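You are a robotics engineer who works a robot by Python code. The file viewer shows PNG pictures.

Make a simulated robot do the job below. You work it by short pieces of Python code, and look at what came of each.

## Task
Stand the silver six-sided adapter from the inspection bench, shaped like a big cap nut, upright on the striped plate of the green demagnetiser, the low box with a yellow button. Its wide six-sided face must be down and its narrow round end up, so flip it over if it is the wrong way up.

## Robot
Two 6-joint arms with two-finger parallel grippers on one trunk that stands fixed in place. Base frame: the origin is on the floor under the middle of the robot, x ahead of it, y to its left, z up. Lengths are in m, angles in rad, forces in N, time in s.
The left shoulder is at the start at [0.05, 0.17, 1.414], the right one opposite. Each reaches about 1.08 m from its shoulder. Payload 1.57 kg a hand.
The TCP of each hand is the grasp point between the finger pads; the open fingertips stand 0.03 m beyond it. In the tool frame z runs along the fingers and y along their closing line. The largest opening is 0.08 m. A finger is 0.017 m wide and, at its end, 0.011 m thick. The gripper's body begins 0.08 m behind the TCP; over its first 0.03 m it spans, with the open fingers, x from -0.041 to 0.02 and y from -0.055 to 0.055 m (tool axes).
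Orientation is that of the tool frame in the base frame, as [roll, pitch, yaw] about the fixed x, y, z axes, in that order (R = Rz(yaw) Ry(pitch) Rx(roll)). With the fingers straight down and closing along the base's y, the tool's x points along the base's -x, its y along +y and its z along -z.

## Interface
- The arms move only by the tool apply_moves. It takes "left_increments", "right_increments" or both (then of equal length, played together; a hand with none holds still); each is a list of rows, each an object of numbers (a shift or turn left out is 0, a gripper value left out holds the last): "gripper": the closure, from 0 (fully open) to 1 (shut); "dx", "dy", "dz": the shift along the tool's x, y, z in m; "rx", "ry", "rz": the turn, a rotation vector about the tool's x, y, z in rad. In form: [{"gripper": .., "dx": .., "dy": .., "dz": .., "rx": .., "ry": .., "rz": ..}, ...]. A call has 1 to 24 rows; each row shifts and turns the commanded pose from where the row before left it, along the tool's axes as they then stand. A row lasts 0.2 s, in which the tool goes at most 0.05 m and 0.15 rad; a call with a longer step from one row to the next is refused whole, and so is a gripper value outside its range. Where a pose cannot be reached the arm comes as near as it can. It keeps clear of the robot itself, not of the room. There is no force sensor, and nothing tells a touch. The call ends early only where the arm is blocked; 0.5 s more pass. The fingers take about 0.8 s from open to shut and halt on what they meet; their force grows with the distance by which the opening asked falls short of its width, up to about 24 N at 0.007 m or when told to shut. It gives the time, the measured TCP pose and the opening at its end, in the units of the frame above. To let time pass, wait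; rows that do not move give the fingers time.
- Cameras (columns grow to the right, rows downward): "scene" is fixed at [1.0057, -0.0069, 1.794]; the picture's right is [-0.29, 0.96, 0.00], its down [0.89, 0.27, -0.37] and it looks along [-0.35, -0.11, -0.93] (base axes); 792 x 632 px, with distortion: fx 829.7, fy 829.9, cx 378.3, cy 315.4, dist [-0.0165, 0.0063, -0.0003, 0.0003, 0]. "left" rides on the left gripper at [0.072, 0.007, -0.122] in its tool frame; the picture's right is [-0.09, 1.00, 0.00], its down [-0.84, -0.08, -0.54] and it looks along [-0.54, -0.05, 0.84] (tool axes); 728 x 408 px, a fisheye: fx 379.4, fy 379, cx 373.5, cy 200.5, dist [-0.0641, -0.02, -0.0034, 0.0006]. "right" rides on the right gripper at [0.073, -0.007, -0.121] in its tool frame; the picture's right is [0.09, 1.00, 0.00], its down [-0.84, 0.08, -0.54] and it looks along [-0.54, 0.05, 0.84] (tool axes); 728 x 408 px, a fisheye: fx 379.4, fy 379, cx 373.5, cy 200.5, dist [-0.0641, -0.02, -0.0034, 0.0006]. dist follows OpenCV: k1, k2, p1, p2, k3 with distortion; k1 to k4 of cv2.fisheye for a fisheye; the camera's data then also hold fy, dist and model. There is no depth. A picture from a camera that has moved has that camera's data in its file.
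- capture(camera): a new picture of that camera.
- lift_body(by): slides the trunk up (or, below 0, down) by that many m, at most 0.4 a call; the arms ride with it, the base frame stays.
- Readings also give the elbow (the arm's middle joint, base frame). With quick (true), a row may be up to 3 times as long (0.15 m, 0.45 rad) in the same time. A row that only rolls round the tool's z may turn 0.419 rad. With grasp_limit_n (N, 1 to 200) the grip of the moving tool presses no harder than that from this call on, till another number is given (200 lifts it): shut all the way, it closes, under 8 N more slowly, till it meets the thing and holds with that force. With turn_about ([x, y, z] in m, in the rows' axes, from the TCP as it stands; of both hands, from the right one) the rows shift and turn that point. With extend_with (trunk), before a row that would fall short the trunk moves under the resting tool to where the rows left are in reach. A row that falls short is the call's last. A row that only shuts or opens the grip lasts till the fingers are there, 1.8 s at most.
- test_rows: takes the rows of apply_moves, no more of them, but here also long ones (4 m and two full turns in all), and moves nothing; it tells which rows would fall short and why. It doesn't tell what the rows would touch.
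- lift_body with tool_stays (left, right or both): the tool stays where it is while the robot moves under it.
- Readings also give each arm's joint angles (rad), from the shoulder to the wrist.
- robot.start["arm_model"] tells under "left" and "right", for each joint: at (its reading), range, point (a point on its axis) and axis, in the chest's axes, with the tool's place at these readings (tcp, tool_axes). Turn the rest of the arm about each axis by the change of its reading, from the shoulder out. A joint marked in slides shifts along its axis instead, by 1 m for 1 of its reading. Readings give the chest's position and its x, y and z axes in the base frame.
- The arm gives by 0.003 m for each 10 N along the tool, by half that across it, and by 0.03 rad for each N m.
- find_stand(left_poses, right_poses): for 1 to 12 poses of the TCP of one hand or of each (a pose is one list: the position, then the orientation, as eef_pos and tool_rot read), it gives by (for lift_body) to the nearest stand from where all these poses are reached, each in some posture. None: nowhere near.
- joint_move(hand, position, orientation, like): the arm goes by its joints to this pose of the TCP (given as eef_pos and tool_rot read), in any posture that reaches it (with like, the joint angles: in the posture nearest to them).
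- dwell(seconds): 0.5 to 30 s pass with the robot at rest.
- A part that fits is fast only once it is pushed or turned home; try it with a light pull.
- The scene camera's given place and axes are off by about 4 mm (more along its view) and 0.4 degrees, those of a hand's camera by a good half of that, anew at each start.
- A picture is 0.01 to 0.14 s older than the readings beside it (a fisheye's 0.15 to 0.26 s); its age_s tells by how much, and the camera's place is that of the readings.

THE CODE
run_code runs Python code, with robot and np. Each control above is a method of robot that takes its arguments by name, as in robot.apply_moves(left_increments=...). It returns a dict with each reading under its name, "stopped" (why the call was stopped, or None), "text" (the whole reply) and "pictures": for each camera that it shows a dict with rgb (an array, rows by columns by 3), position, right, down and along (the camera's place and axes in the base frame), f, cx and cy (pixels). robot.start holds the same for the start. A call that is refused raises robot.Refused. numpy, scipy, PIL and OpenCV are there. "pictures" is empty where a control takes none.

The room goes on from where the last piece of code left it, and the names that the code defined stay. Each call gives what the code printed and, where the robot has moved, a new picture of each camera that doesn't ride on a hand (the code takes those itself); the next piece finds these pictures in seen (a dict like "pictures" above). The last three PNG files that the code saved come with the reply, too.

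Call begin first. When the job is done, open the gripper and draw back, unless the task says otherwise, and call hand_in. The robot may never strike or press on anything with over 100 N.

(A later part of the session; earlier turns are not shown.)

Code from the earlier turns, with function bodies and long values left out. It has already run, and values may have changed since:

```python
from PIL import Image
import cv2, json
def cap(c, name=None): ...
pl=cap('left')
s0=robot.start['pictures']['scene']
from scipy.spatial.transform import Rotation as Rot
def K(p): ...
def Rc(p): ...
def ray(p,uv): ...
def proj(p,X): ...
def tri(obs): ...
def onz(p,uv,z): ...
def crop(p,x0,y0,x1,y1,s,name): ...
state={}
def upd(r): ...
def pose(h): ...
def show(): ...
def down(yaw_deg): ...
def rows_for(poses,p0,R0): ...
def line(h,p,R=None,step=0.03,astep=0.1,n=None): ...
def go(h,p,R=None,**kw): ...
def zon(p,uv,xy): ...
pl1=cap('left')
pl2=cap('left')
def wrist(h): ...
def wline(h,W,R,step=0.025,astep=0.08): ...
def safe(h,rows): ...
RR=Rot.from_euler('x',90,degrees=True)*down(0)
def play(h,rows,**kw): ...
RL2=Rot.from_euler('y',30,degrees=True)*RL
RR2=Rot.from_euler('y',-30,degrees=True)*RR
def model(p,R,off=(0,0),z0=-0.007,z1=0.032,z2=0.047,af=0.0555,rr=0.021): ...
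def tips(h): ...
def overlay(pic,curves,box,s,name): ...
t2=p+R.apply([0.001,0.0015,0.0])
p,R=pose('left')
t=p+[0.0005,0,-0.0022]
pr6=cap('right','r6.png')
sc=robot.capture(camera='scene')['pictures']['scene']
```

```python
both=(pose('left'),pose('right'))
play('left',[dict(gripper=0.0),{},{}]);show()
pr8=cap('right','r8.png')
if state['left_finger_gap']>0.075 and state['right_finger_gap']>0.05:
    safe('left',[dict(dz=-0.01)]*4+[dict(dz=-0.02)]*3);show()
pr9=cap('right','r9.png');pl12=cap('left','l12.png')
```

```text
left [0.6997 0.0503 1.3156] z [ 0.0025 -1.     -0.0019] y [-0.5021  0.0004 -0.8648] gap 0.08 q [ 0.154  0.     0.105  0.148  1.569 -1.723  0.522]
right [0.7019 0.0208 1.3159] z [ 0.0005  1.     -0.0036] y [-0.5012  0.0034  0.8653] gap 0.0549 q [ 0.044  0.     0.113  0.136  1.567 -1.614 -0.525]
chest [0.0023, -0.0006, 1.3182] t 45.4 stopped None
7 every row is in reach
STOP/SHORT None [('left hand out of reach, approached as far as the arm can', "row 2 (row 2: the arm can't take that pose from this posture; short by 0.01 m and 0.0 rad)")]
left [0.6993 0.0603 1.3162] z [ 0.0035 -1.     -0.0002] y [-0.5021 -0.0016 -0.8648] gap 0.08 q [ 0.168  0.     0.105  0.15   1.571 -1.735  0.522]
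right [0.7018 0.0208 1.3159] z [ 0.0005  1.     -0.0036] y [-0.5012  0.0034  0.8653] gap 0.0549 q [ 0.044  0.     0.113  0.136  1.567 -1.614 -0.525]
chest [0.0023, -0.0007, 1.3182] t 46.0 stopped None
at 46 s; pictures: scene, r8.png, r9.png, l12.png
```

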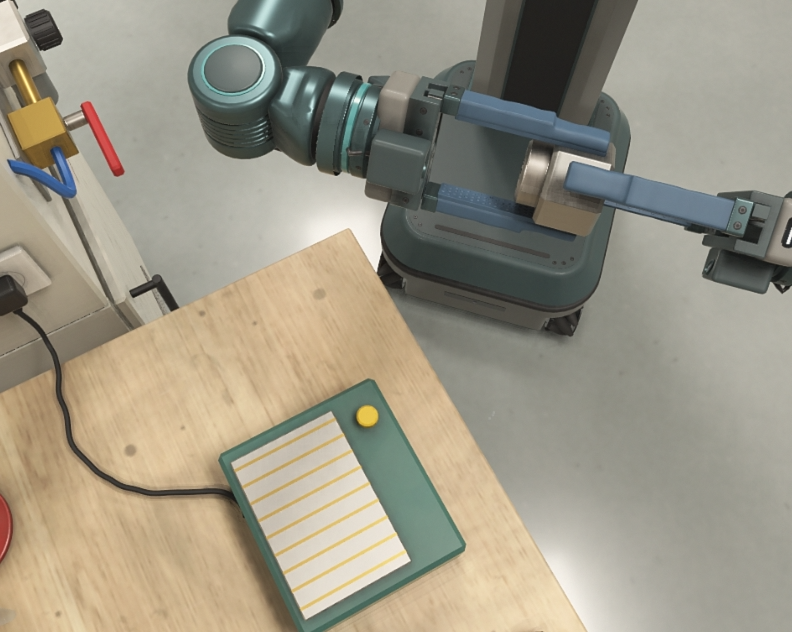

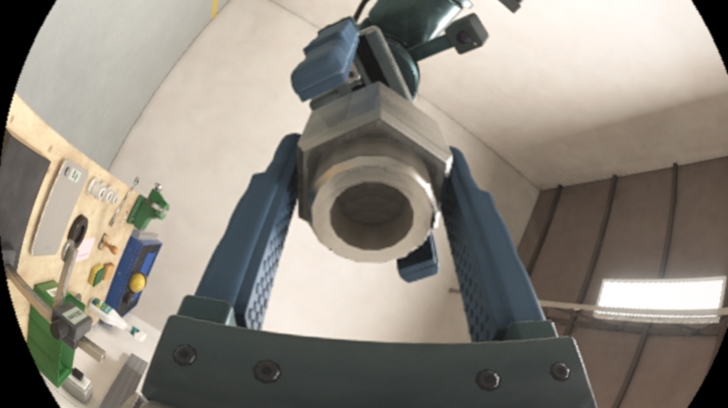

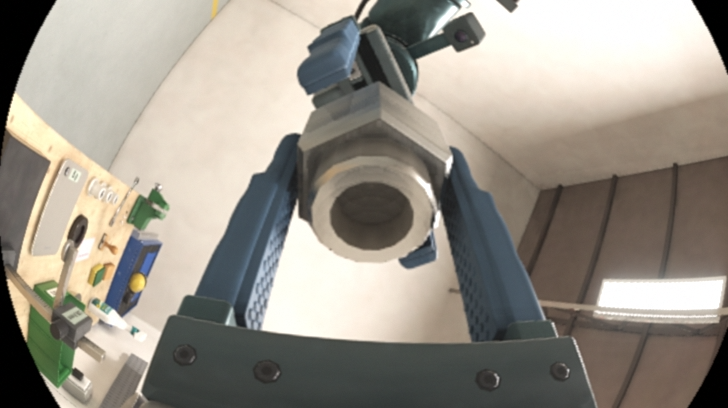

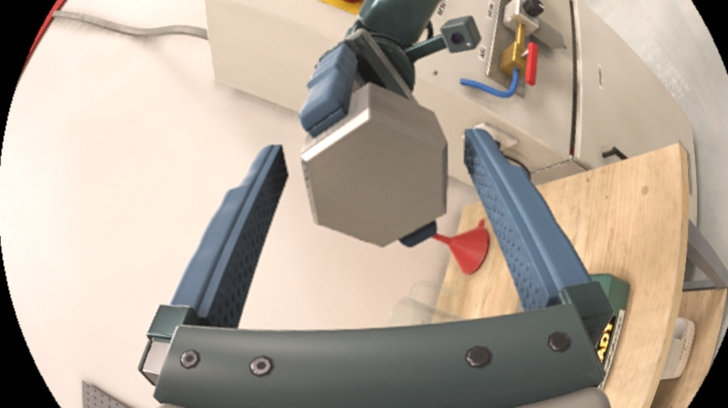

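```python
p,R=pose('left')
safe('left',line('left',[0.700,0.15,1.3168],RL2,step=0.015));show()
pl12=cap('left','l12.png')
```

```text
6 every row is in reach
left [0.7014 0.1497 1.3152] z [ 0.002  -1.      0.0024] y [-0.5012 -0.0031 -0.8653] gap 0.08 q [ 0.298  0.     0.117  0.161  1.573 -1.868  0.524]
right [0.7019 0.0211 1.3159] z [ 0.0005  1.     -0.0036] y [-0.5012  0.0034  0.8653] gap 0.0549 q [ 0.044  0.     0.113  0.136  1.569 -1.614 -0.525]
chest [0.0023, -0.0004, 1.3182] t 48.1 stopped None
at 48 s; pictures: scene, l12.png
```

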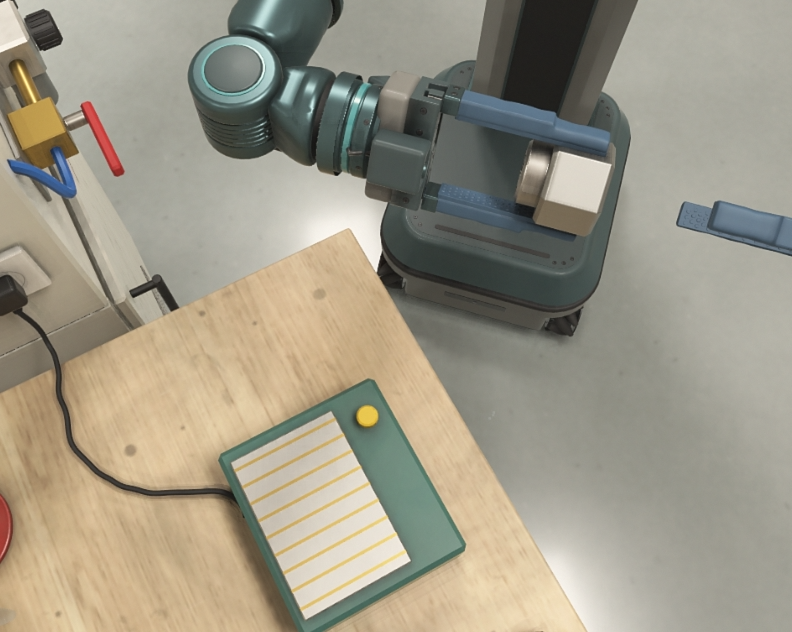

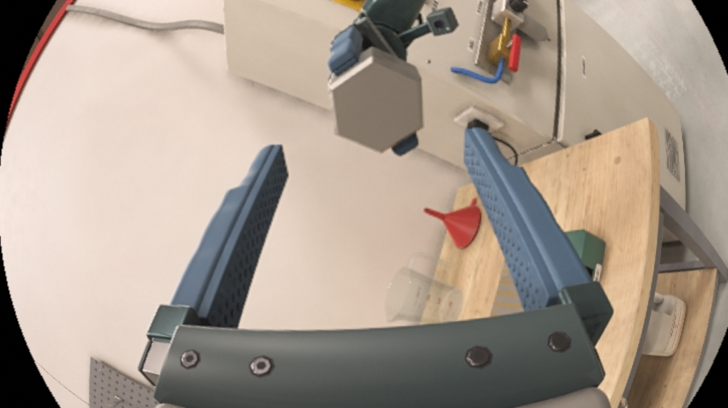

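```python
W=wrist('right');print(W)
safe('right',wline('right',W[:2],down(0)));show()
RV=Rot.from_euler('z',-42,degrees=True)*Rot.from_euler('y',-35,degrees=True)*down(0)
print(RV.as_matrix()[:,2])
safe('left',wline('left',[0.64,0.33],Rot.from_euler('x',-50,degrees=True)*down(0)));show()
safe('left',wline('left',[0.62,0.19],RV));show()
pr10=cap('right','r10.png');pl13=cap('left','l13.png')
```

```text
[ 0.7018 -0.1989  1.3167]
21 right hand would fall short: row 12 (row 12: the arm can't take that pose from this posture; short by 0.015 m and 0.087 rad; no clear posture reaches the last pose from here; with extend_with the robot looks for a place from which the rows are in reach)
NOT PLAYED
left [0.7014 0.1497 1.3152] z [ 0.002  -1.      0.0024] y [-0.5012 -0.0031 -0.8653] gap 0.08 q [ 0.298  0.     0.117  0.161  1.573 -1.868  0.524]
right [0.7019 0.0211 1.3159] z [ 0.0005  1.     -0.0036] y [-0.5012  0.0034  0.8653] gap 0.0549 q [ 0.044  0.     0.113  0.136  1.569 -1.614 -0.525]
chest [0.0023, -0.0004, 1.3182] t 48.1 stopped None
[ 0.4263 -0.3838 -0.8192]
11 every row is in reach
left [0.6395 0.163  1.1753] z [-0.0054 -0.7666 -0.6421] y [ 0.0006  0.6421 -0.7666] gap 0.08 q [ 0.267  0.     0.086  0.126  0.855 -1.778 -0.176]
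right [0.7019 0.021  1.3159] z [ 0.0005  1.     -0.0036] y [-0.5012  0.0034  0.8653] gap 0.0549 q [ 0.044  0.     0.113  0.136  1.567 -1.614 -0.525]
chest [0.0022, -0.0005, 1.3182] t 50.8 stopped None
14 every row is in reach
left [0.713  0.1031 1.1365] z [ 0.4314 -0.3807 -0.8179] y [0.6675 0.7446 0.0054] gap 0.08 q [ 0.031  0.     0.065  0.103  0.452 -1.136 -0.866]
right [0.7014 0.0211 1.316 ] z [ 0.0005  1.     -0.0036] y [-0.5012  0.0034  0.8653] gap 0.0549 q [ 0.044  0.     0.113  0.136  1.569 -1.614 -0.525]
chest [0.0022, -0.0007, 1.3182] t 54.1 stopped None
at 54 s; pictures: scene, r10.png, l13.png
```

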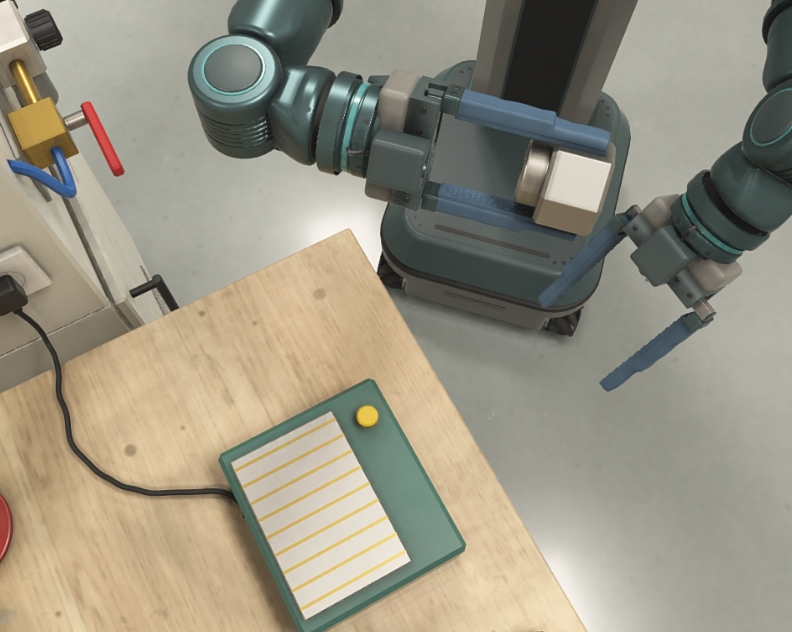

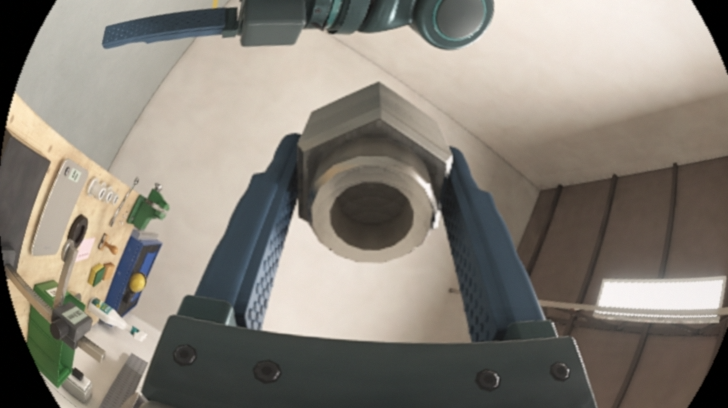

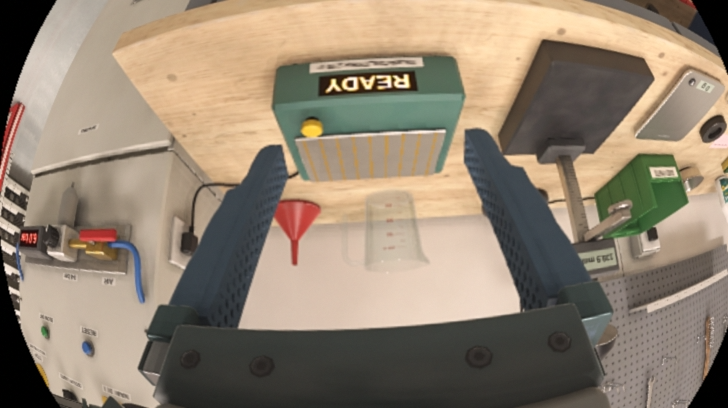

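```python
safe('right',wline('right',[0.70,-0.20,1.3175],RR));show()
rows=wline('right',[0.70,-0.20,1.3175],down(0))
safe('right',rows);show()
pr10=cap('right','r10.png');pl13=cap('left','l13.png')
```

```text
7 every row is in reach
left [0.7131 0.1034 1.1364] z [ 0.4304 -0.3818 -0.8179] y [0.6676 0.7445 0.0038] gap 0.08 q [ 0.031  0.     0.065  0.103  0.452 -1.138 -0.866]
right [0.6999 0.0204 1.3168] z [0.0005 1.     0.0038] y [-0.036  -0.0038  0.9993] gap 0.0549 q [ 0.045  0.     0.113  0.134  1.574 -1.616 -0.038]
chest [0.0022, -0.0008, 1.3182] t 55.9 stopped None
20 right hand would fall short: row 16 (row 16: the arm can't take that pose from this posture; short by 0.017 m and 0.087 rad; no clear posture reaches the last pose from here; with extend_with the robot looks for a place from which the rows are in reach)
NOT PLAYED
left [0.7131 0.1034 1.1364] z [ 0.4304 -0.3818 -0.8179] y [0.6676 0.7445 0.0038] gap 0.08 q [ 0.031  0.     0.065  0.103  0.452 -1.138 -0.866]
right [0.6999 0.0204 1.3168] z [0.0005 1.     0.0038] y [-0.036  -0.0038  0.9993] gap 0.0549 q [ 0.045  0.     0.113  0.134  1.574 -1.616 -0.038]
chest [0.0022, -0.0008, 1.3182] t 55.9 stopped None
at 56 s; pictures: scene, r10.png, l13.png
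```

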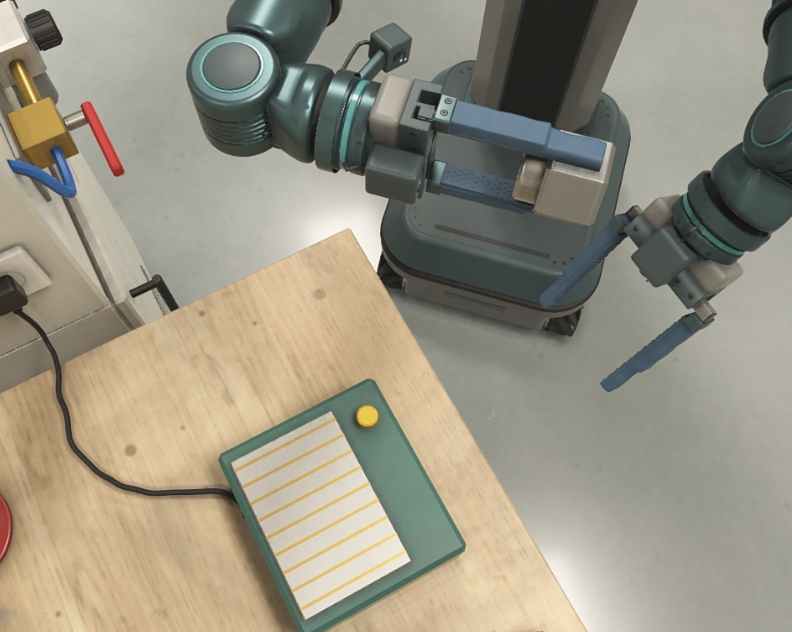

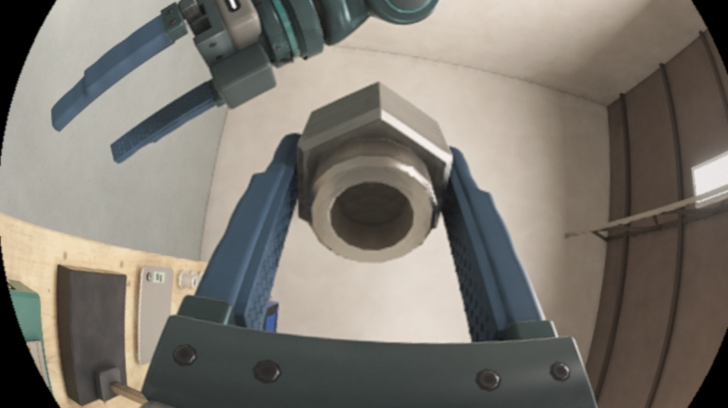

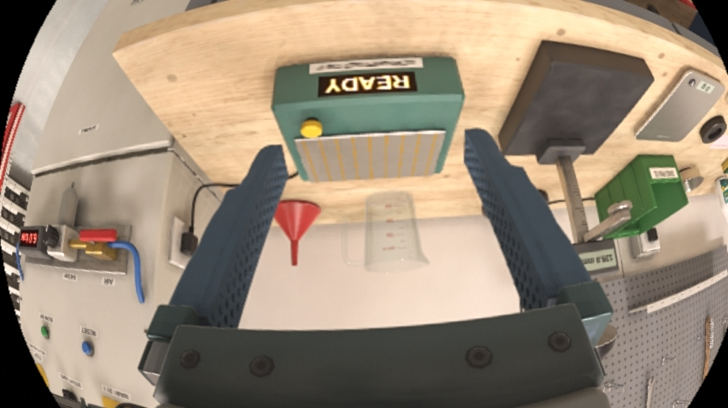

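```python
for W,yaw in [([0.70,-0.20,1.3155],0),([0.70,-0.20,1.3165],0),([0.70,-0.20,1.3185],0),([0.70,-0.20,1.3195],0),([0.70,-0.20,1.321],0),([0.76,-0.20,1.3175],0),([0.80,-0.17,1.3175],0),([0.70,-0.20,1.3175],20)]:
    rows=wline('right',W,down(yaw));print(W,yaw,len(rows),robot.test_rows(right_increments=rows[:24])['text'][:170])
```

```text
[0.7, -0.2, 1.3155] 0 20 every row is in reach
[0.7, -0.2, 1.3165] 0 20 every row is in reach
[0.7, -0.2, 1.3185] 0 20 right hand would fall short: row 14 (row 14: the arm can't take that pose from this posture; short by 0.008 m and 0.035 rad; no clear posture reaches the last pose from h
[0.7, -0.2, 1.3195] 0 20 right hand would fall short: row 14 (row 14: the arm can't take that pose from this posture; short by 0.016 m and 0.087 rad; no clear posture reaches the last pose from h
[0.7, -0.2, 1.321] 0 20 right hand would fall short: row 13 (row 13: the arm can't take that pose from this posture; short by 0.016 m and 0.087 rad; no clear posture reaches the last pose from h
[0.76, -0.2, 1.3175] 0 20 right hand would fall short: row 16 (row 16: the arm can't take that pose from this posture; short by 0.017 m and 0.087 rad; no clear posture reaches the last pose from h
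[0.8, -0.17, 1.3175] 0 20 right hand would fall short: row 16 (row 16: the arm can't take that pose from this posture; short by 0.016 m and 0.087 rad; another posture of the arm reaches the last p
[0.7, -0.2, 1.3175] 20 20 right hand would fall short: row 16 (row 16: the arm can't take that pose from this posture; short by 0.017 m and 0.087 rad; no clear posture reaches the last pose from h
at 56 s; pictures: scene
```

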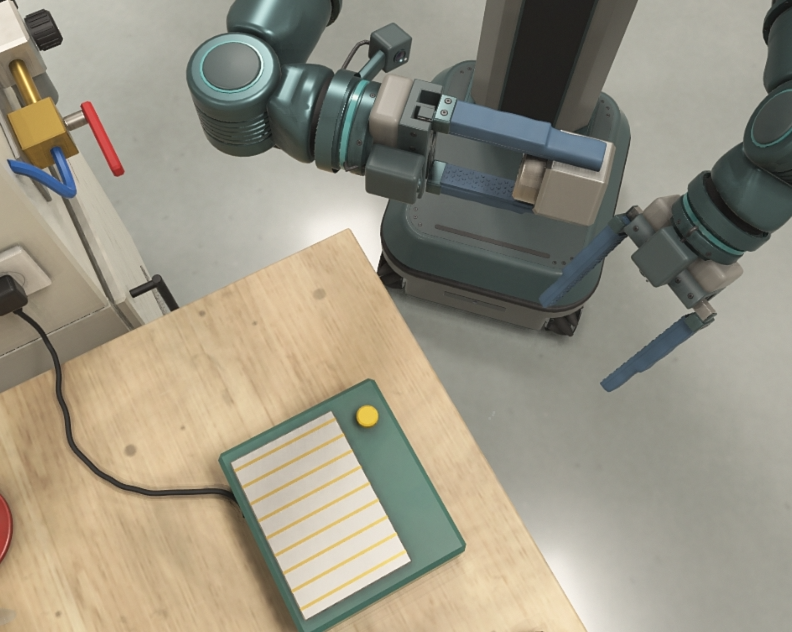

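```python
def wgo(h,W,R,**kw):
    z0=wrist(h)[2];ok=[]
    for dz in np.arange(-0.005,0.0051,0.001):
        rows=wline(h,[W[0],W[1],z0+dz],R,**kw)
        assert len(rows)<=24
        if 'every row' in robot.test_rows(**{h+'_increments':rows})['text']: ok.append(dz)
    print('ok dz',np.array(ok))
    if not ok: return None
    return play(h,wline(h,[W[0],W[1],z0+np.median(ok)],R,**kw))
wgo('right',[0.72,-0.20],down(0));show()
pr10=cap('right','r10.png');pl13=cap('left','l13.png')
```

```text
ok dz [-0.002 -0.001  0.     0.001]
left [0.7131 0.1031 1.1364] z [ 0.4295 -0.3816 -0.8185] y [0.6673 0.7448 0.0029] gap 0.08 q [ 0.031  0.     0.065  0.103  0.452 -1.138 -0.866]
right [ 0.7198 -0.2     1.0972] z [ 0.001   0.0046 -1.    ] y [-0.0026  1.      0.0046] gap 0.0549 q [ 0.045  0.     0.124  0.143  0.003 -1.567 -0.049]
chest [0.0026, -0.0006, 1.3182] t 60.4 stopped None
at 60 s; pictures: scene, r10.png, l13.png
```

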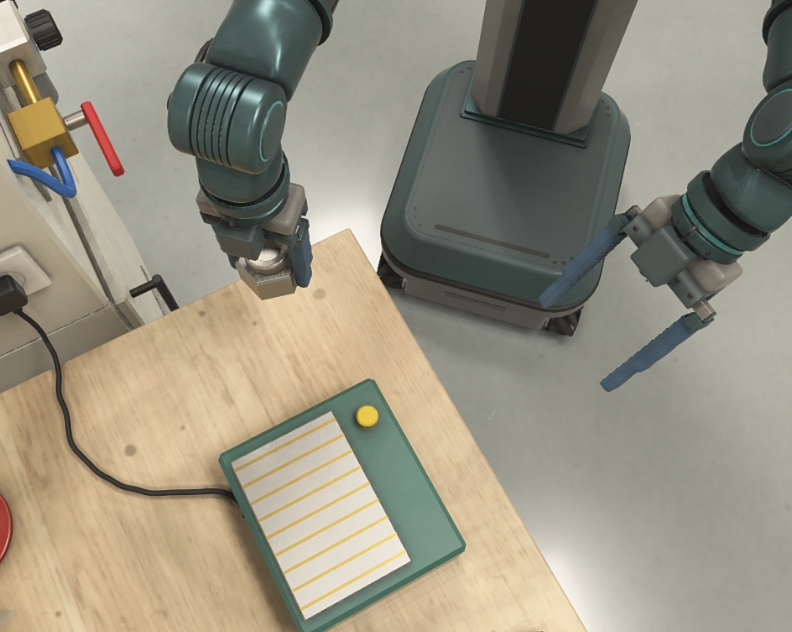

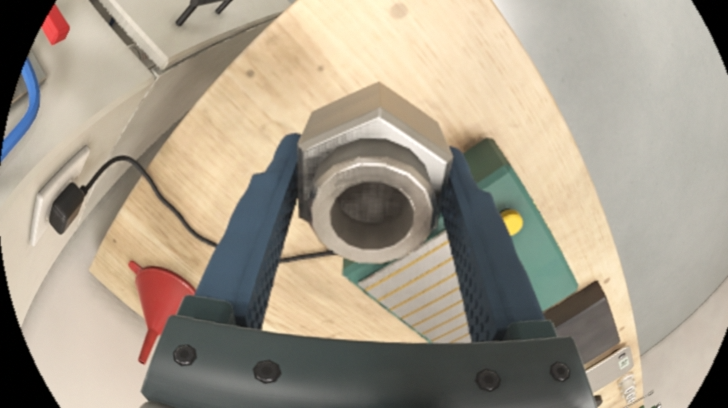

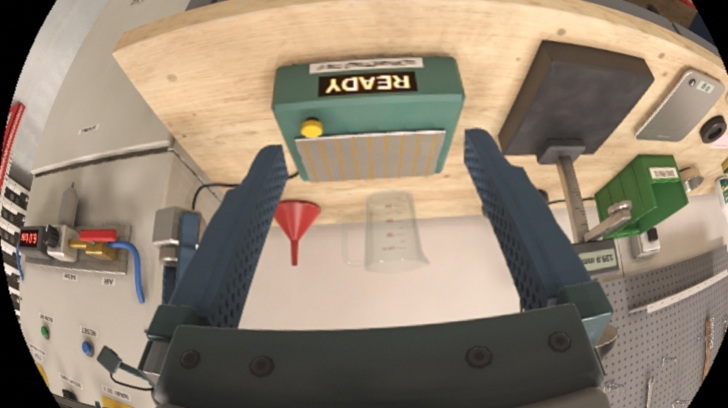

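```python
c1=tri([(pl2,(569,125)),(pl1,(499,67)),(pl,(130,126.5)),(pl13,(296,139))]);print(c1)
c2=tri([(pl1,(611,137)),(pl13,(445.5,130)),(s0,(410,560))]);print(c2)
c3=tri([(pl1,(559,212)),(pl13,(434,173)),(s0,(306,617))]);print(c3)
c4=tri([(pl1,(448,163)),(pl13,(311,180)),(s0,(232,463))]);print(c4)
C=np.mean([c[0] for c in(c1,c2,c3,c4)],0);print(C)
print('beaker rim',tri([(pl1,(426,299)),(pl13,(396,265))]))
wgo('right',[0.910,-0.094],down(0),step=0.015);show()
pr11=cap('right','r11.png');pl14=cap('left','l14.png')
```

```text
(array([ 0.815 , -0.1111,  0.9721]), [0.0006, 0.0006, 0.0011, 0.0012])
(array([0.9307, 0.0049, 0.9739]), [0.0021, 0.0041, 0.0047])
(array([ 1.01  , -0.0761,  0.9707]), [0.0038, 0.0059, 0.0051])
(array([ 0.8922, -0.1922,  0.9714]), [0.002, 0.0027, 0.0035])
[ 0.912  -0.0936  0.972 ]
beaker rim (array([ 1.0633, -0.2466,  1.0351]), [0.0424, 0.0424])
ok dz [-0.001  0.     0.001]
left [0.7145 0.1044 1.1362] z [ 0.4303 -0.3844 -0.8168] y [0.6684 0.7438 0.0021] gap 0.08 q [ 0.031  0.     0.063  0.103  0.452 -1.136 -0.866]
right [ 0.9126 -0.0941  1.095 ] z [-0.003  -0.0026 -1.    ] y [ 0.0006  1.     -0.0026] gap 0.0549 q [-0.089  0.     0.225  0.237 -0.002 -1.569  0.091]
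chest [0.0029, -0.0005, 1.3174] t 63.8 stopped None
at 64 s; pictures: scene, r11.png, l14.png
```

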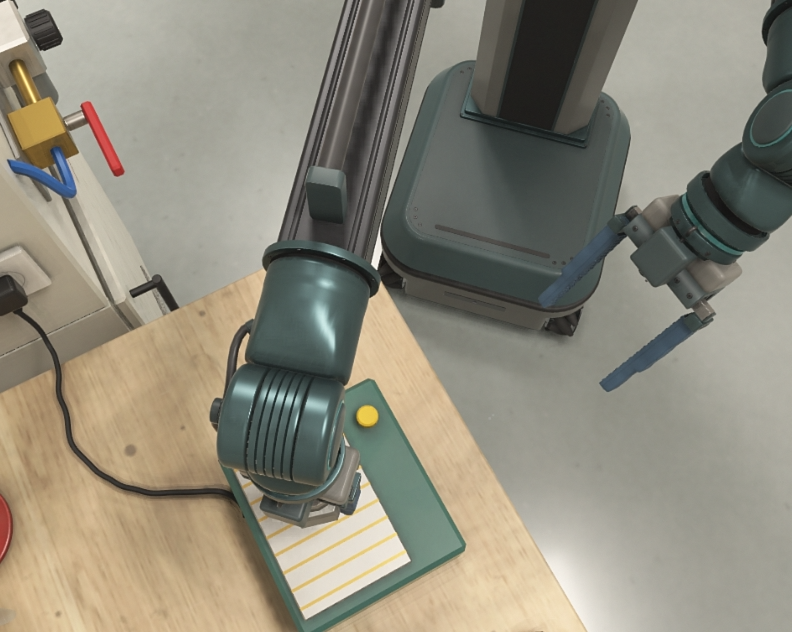

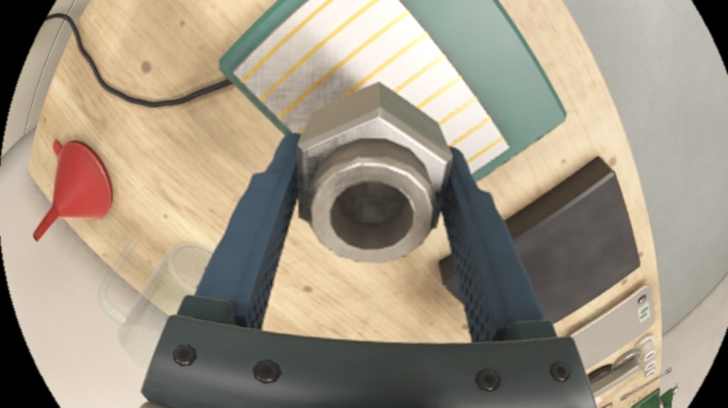

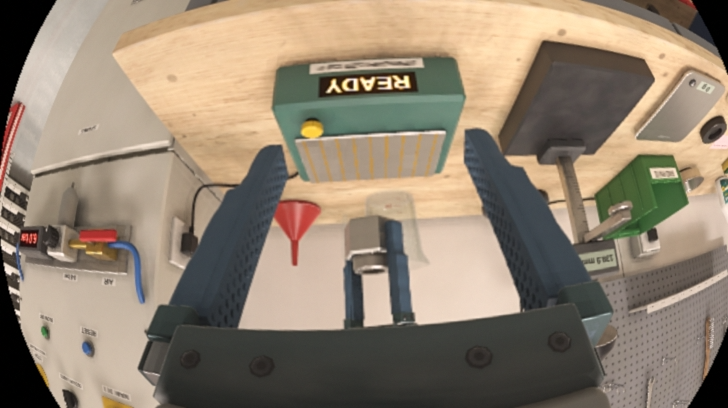

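```python
r=upd(robot.lift_body(by=-0.07));show()
pr12=cap('right','r12.png');pl15=cap('left','l15.png')
def mdlR():
    p,R=pose('right');cs=model(p,R,z0=0.0355,z1=-0.0035,z2=-0.0185)
    sh=cs[0].copy();sh[:,2]=0.972
    pl_=np.array([c[0] for c in(c1,c2,c3,c4,c1)]);pl_[:,2]=0.972
    return cs+[sh,np.concatenate([np.linspace(pl_[i],pl_[i+1],10) for i in range(4)])]
overlay(pl15,mdlR(),(270,150,480,300),5,'a.png')
```

```text
left [0.714  0.1032 1.0669] z [ 0.4303 -0.3844 -0.8168] y [0.6684 0.7438 0.0021] gap 0.08 q [ 0.031  0.     0.065  0.103  0.452 -1.138 -0.866]
right [ 0.9126 -0.0944  1.0271] z [-0.001  -0.0026 -1.    ] y [ 0.0006  1.     -0.0026] gap 0.0549 q [-0.089  0.     0.225  0.237 -0.002 -1.569  0.091]
chest [0.0028, -0.0004, 1.2476] t 65.1 stopped None
at 65 s; pictures: scene, r12.png, l15.png, a.png
```

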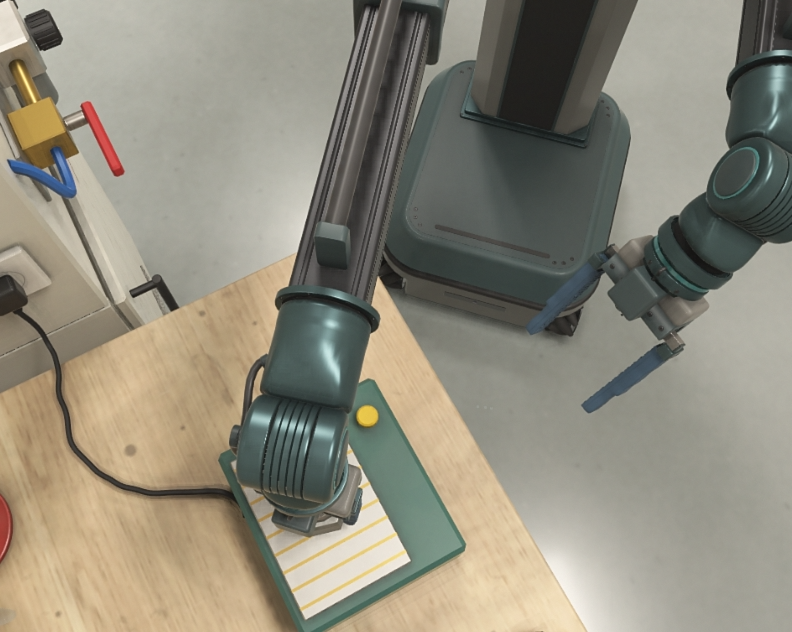

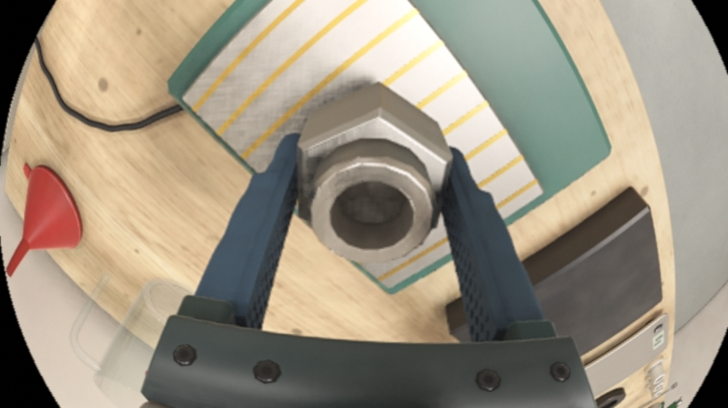

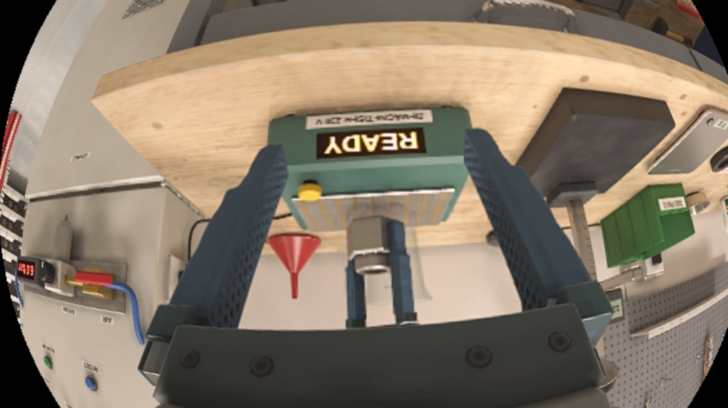

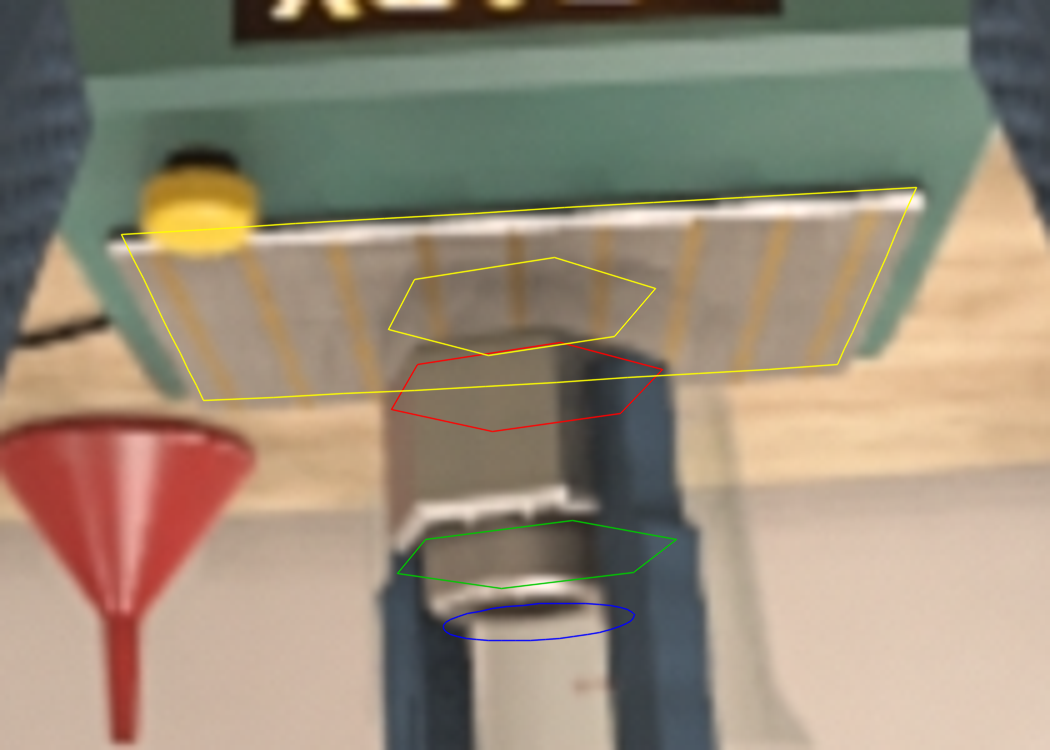

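```python
def shift(a,b,box):
    x0,y0,x1,y1=box
    A=cv2.cvtColor(a['rgb'],cv2.COLOR_RGB2GRAY).astype(np.float32);B=cv2.cvtColor(b['rgb'],cv2.COLOR_RGB2GRAY).astype(np.float32)
    M=np.array([[1,0,x0],[0,1,y0]],np.float32)
    _,M=cv2.findTransformECC(A[y0:y1,x0:x1],B,M,cv2.MOTION_TRANSLATION,(3,100,1e-5),None,3)
    return M[:,2]-[x0,y0]
def stepdown(d):
    upd(robot.lift_body(by=-d));upd(robot.dwell(seconds=0.5))
    a=robot.capture(camera='left')['pictures']['left'];b=robot.capture(camera='right')['pictures']['right']
    print('chest',state['chest position'][2],'tcp',state['right_eef_pos'],'adapter in left',shift(pl15,a,(350,245,392,278)),'in right',shift(pr12,b,(320,150,430,255)),'button',shift(pl15,a,(295,175,325,204)),state['stopped'])
    return a,b
a,b=stepdown(0.011)
Image.fromarray(a['rgb'][170:300,290:460][::-1,::-1]).resize((1020,780),Image.BICUBIC).save('a.png')
Image.fromarray(b['rgb']).save('b.png')
```

```text
Traceback (most recent call last):
  File "code30", line 13, in <module>
    a,b=stepdown(0.011)
        ~~~~~~~~^^^^^^^
  File "code30", line 11, in stepdown
    print('chest',state['chest position'][2],'tcp',state['right_eef_pos'],'adapter in left',shift(pl15,a,(350,245,392,278)),'in right',shift(pr12,b,(320,150,430,255)),'button',shift(pl15,a,(295,175,325,204)),state['stopped'])
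                                                                                                                                                                                ~~~~~^^^^^^^^^^^^^^^^^^^^^^^^^^
  File "code30", line 6, in shift
    _,M=cv2.findTransformECC(A[y0:y1,x0:x1],B,M,cv2.MOTION_TRANSLATION,(3,100,1e-5),None,3)
        ~~~~~~~~~~~~~~~~~~~~^^^^^^^^^^^^^^^^^^^^^^^^^^^^^^^^^^^^^^^^^^^^^^^^^^^^^^^^^^^^^^^
cv2.error: OpenCV(4.12.0) /io/opencv/modules/video/src/ecc.cpp:589: error: (-7:Iterations do not converge) The algorithm stopped before its convergence. The correlation is going to be minimized. Images may be uncorrelated or non-overlapped in function 'findTransformECC'
at 66 s; pictures: scene
```

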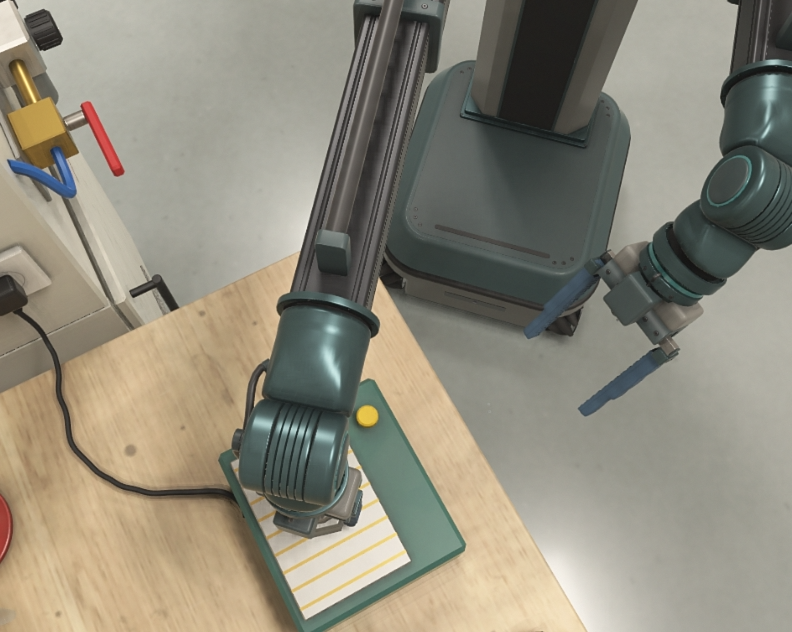

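```python
def shift(a,b,box,m=30):
    x0,y0,x1,y1=box;s=4
    T=cv2.resize(a['rgb'][y0:y1,x0:x1],None,fx=s,fy=s,interpolation=cv2.INTER_CUBIC)
    B=cv2.resize(b['rgb'][y0-m:y1+m,x0-m:x1+m],None,fx=s,fy=s,interpolation=cv2.INTER_CUBIC)
    res=cv2.matchTemplate(B,T,cv2.TM_CCOEFF_NORMED);_,v,_,loc=cv2.minMaxLoc(res)
    return np.array(loc)/s-m
def look():
    a=robot.capture(camera='left')['pictures']['left'];b=robot.capture(camera='right')['pictures']['right']
    print('chest',state['chest position'][2],'tcp',state['right_eef_pos'],state['right_tool_rot'],'adapter in left',shift(pl15,a,(350,245,392,278)),'in right',shift(pr12,b,(320,150,430,255)),'READY',shift(pl15,a,(315,128,428,160)),state['stopped'])
    Image.fromarray(a['rgb'][170:300,290:460][::-1,::-1]).resize((1020,780),Image.BICUBIC).save('a.png')
    Image.fromarray(b['rgb']).save('b.png')
    return a,b
a,b=look()
```

```text
chest 1.2364 tcp [0.9119, -0.0932, 1.0143] [-3.141, -0.001, 3.141] adapter in left [0.25 0.25] in right [0. 0.] READY [1.25 9.75] None
at 66 s; pictures: a.png, b.png
```

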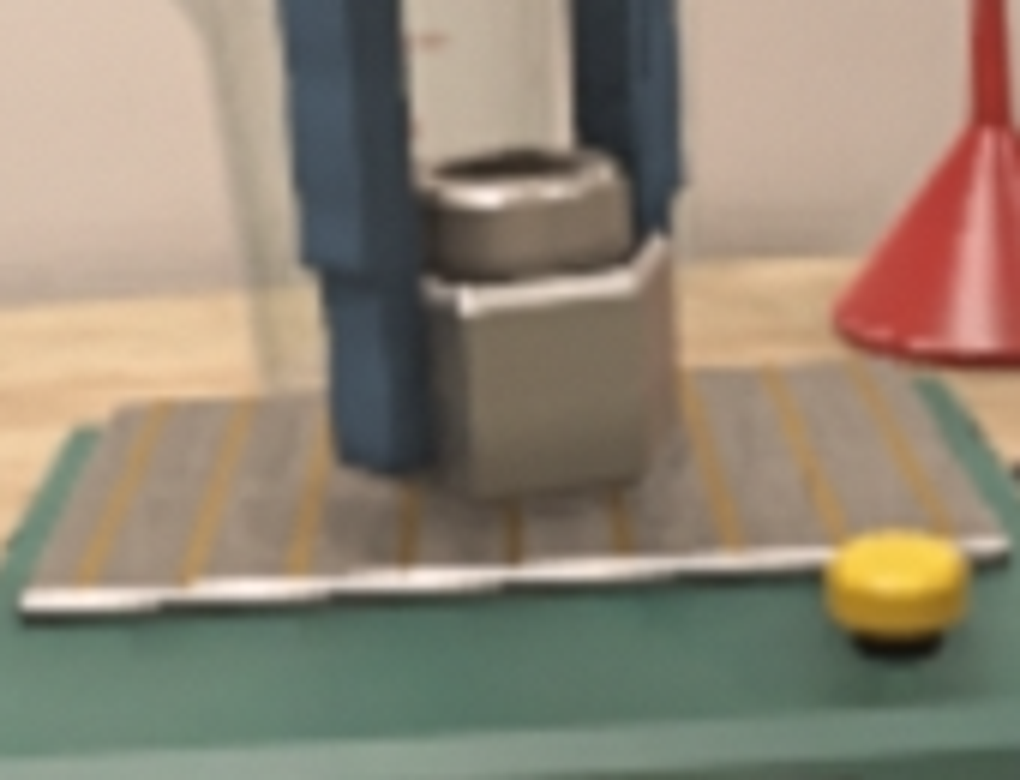

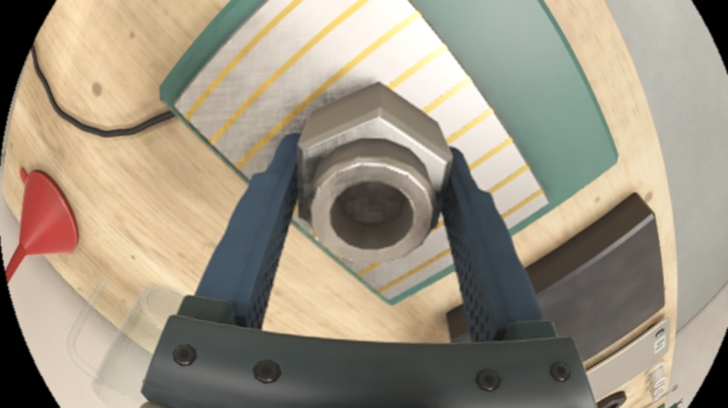

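```python
for i in range(3):
    upd(robot.lift_body(by=-0.002));upd(robot.dwell(seconds=0.5))
    a,b=look()
    s1=shift(pl15,a,(350,245,392,278));s2=shift(pr12,b,(320,150,430,255))
    if s1[1]>=1.0 or np.abs(s2).max()>=0.75 or state['stopped']: print('touch');break
```

```text
chest 1.2352 tcp [0.9119, -0.0949, 1.0129] [3.138, 0.0, 3.141] adapter in left [0.25 0.5 ] in right [0. 0.] READY [ 1.5 11.5] None
chest 1.2324 tcp [0.9124, -0.0944, 1.0118] [-3.142, 0.004, 3.14] adapter in left [0.75 1.  ] in right [-0.25  1.25] READY [ 2.25 12.25] None
touch
at 69 s; pictures: scene, a.png, b.png
```

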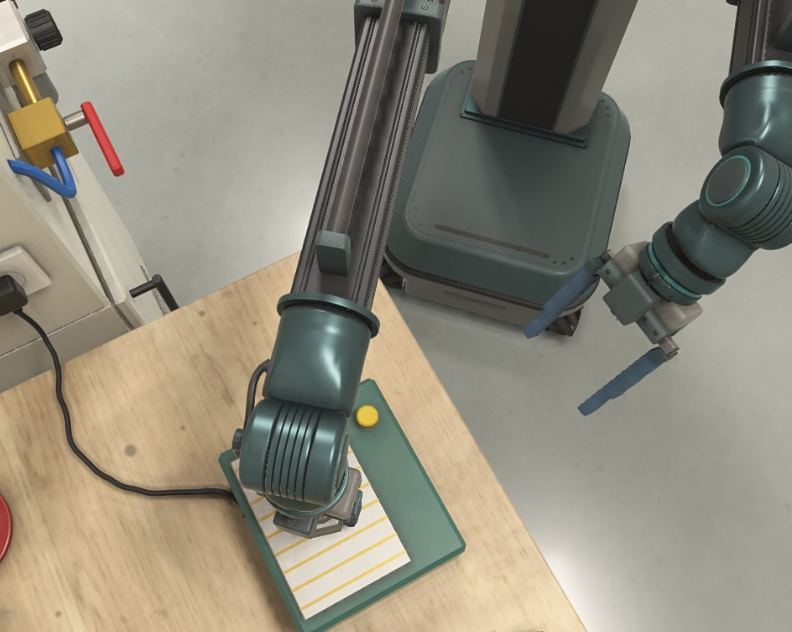

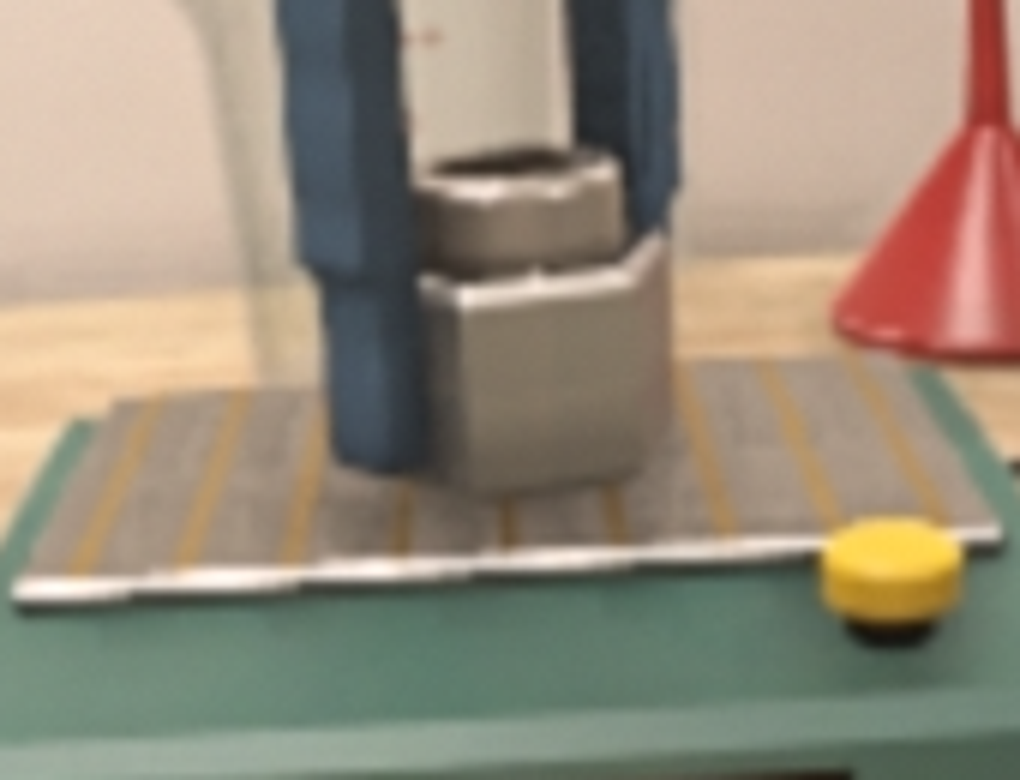

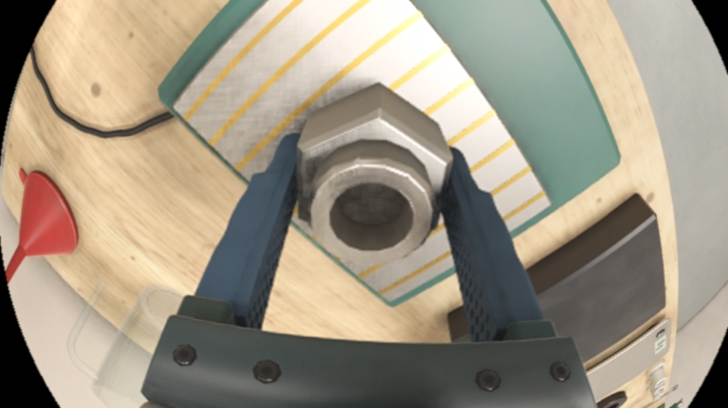

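```python
play('right',[dict(gripper=0.2),{}])
play('right',[dict(gripper=0.0),{},{}]);show()
pr13=cap('right','r13.png')
if state['right_finger_gap']>0.075:
    upd(robot.lift_body(by=0.06));show()
    pl16=cap('left','l16.png')
    upd(robot.lift_body(by=0.09));show()
    pr14=cap('right','r14.png')
```

```text
left [0.7132 0.1043 1.0524] z [ 0.4301 -0.3834 -0.8173] y [0.6677 0.7444 0.0021] gap 0.08 q [ 0.031  0.     0.065  0.103  0.452 -1.138 -0.866]
right [ 0.9111 -0.0937  1.0117] z [-0.     -0.0016 -1.    ] y [ 0.0016  1.     -0.0016] gap 0.0796 q [-0.089  0.     0.225  0.237 -0.002 -1.569  0.091]
chest [0.0016, -0.0006, 1.2328] t 71.4 stopped None
left [0.7149 0.1042 1.1106] z [ 0.4301 -0.3821 -0.8179] y [0.6673 0.7448 0.0029] gap 0.08 q [ 0.031  0.     0.065  0.103  0.45  -1.138 -0.864]
right [ 0.9114 -0.0939  1.0698] z [-0.     -0.0016 -1.    ] y [ 0.0016  1.     -0.0016] gap 0.0796 q [-0.087  0.     0.225  0.237 -0.002 -1.569  0.091]
chest [0.0029, 0.0006, 1.2928] t 72.7 stopped None
left [0.7145 0.1042 1.2009] z [ 0.4301 -0.3821 -0.8179] y [0.6673 0.7448 0.0029] gap 0.08 q [ 0.031  0.     0.065  0.103  0.45  -1.138 -0.864]
right [ 0.913  -0.0943  1.1614] z [-0.     -0.0016 -1.    ] y [ 0.0016  1.     -0.0016] gap 0.0796 q [-0.089  0.     0.225  0.237 -0.002 -1.569  0.091]
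chest [0.0028, 0.0003, 1.3832] t 74.3 stopped None
at 74 s; pictures: scene, r13.png, l16.png, r14.png
```

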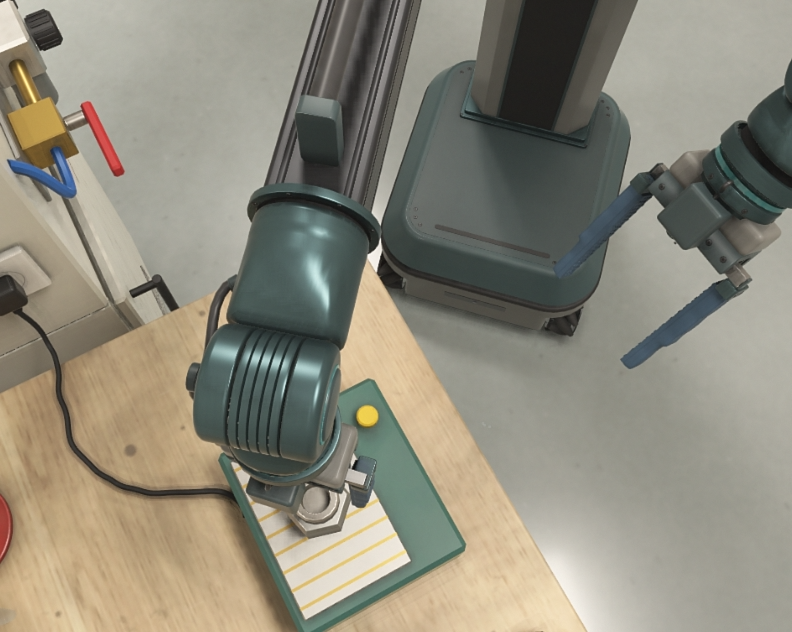

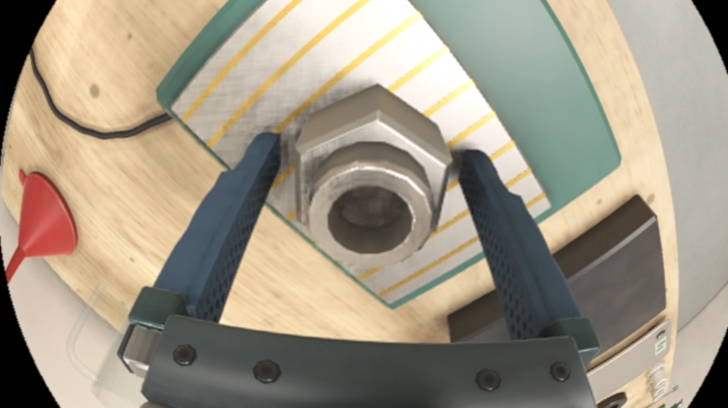

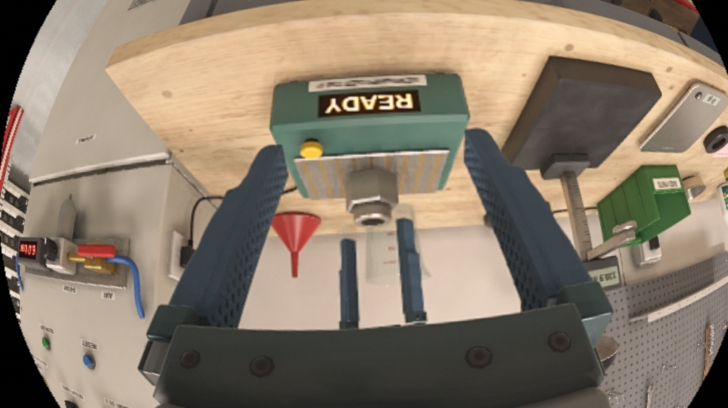

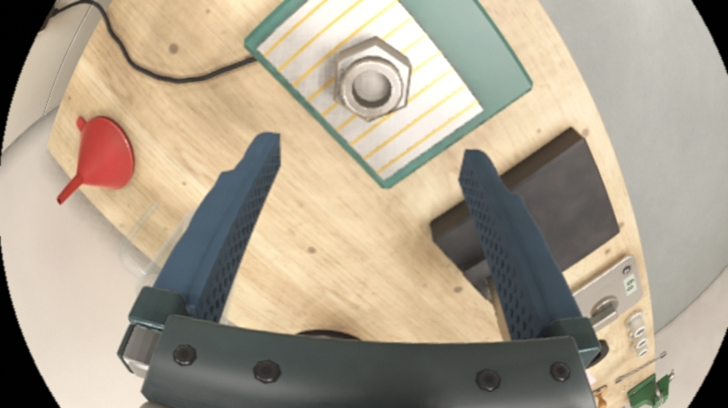

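```python
wgo('right',[0.60,-0.22],down(0),step=0.025)
upd(robot.dwell(seconds=2));show()
plf=cap('left','lf.png')
sc=robot.capture(camera='scene')['pictures']['scene']
crop(sc,200,360,480,632,3,'a.png')
```

```text
ok dz [-0.001  0.   ]
left [0.7145 0.1043 1.2015] z [ 0.4301 -0.3821 -0.8179] y [0.6673 0.7448 0.0029] gap 0.08 q [ 0.031  0.     0.065  0.103  0.45  -1.138 -0.864]
right [ 0.6008 -0.2211  1.1626] z [ 0.      0.0006 -1.    ] y [0.0016 1.     0.0006] gap 0.0796 q [ 0.091  0.     0.07   0.08   0.    -1.569 -0.089]
chest [0.0013, -0.001, 1.3827] t 79.7 stopped None
at 80 s; pictures: scene, lf.png, a.png
```

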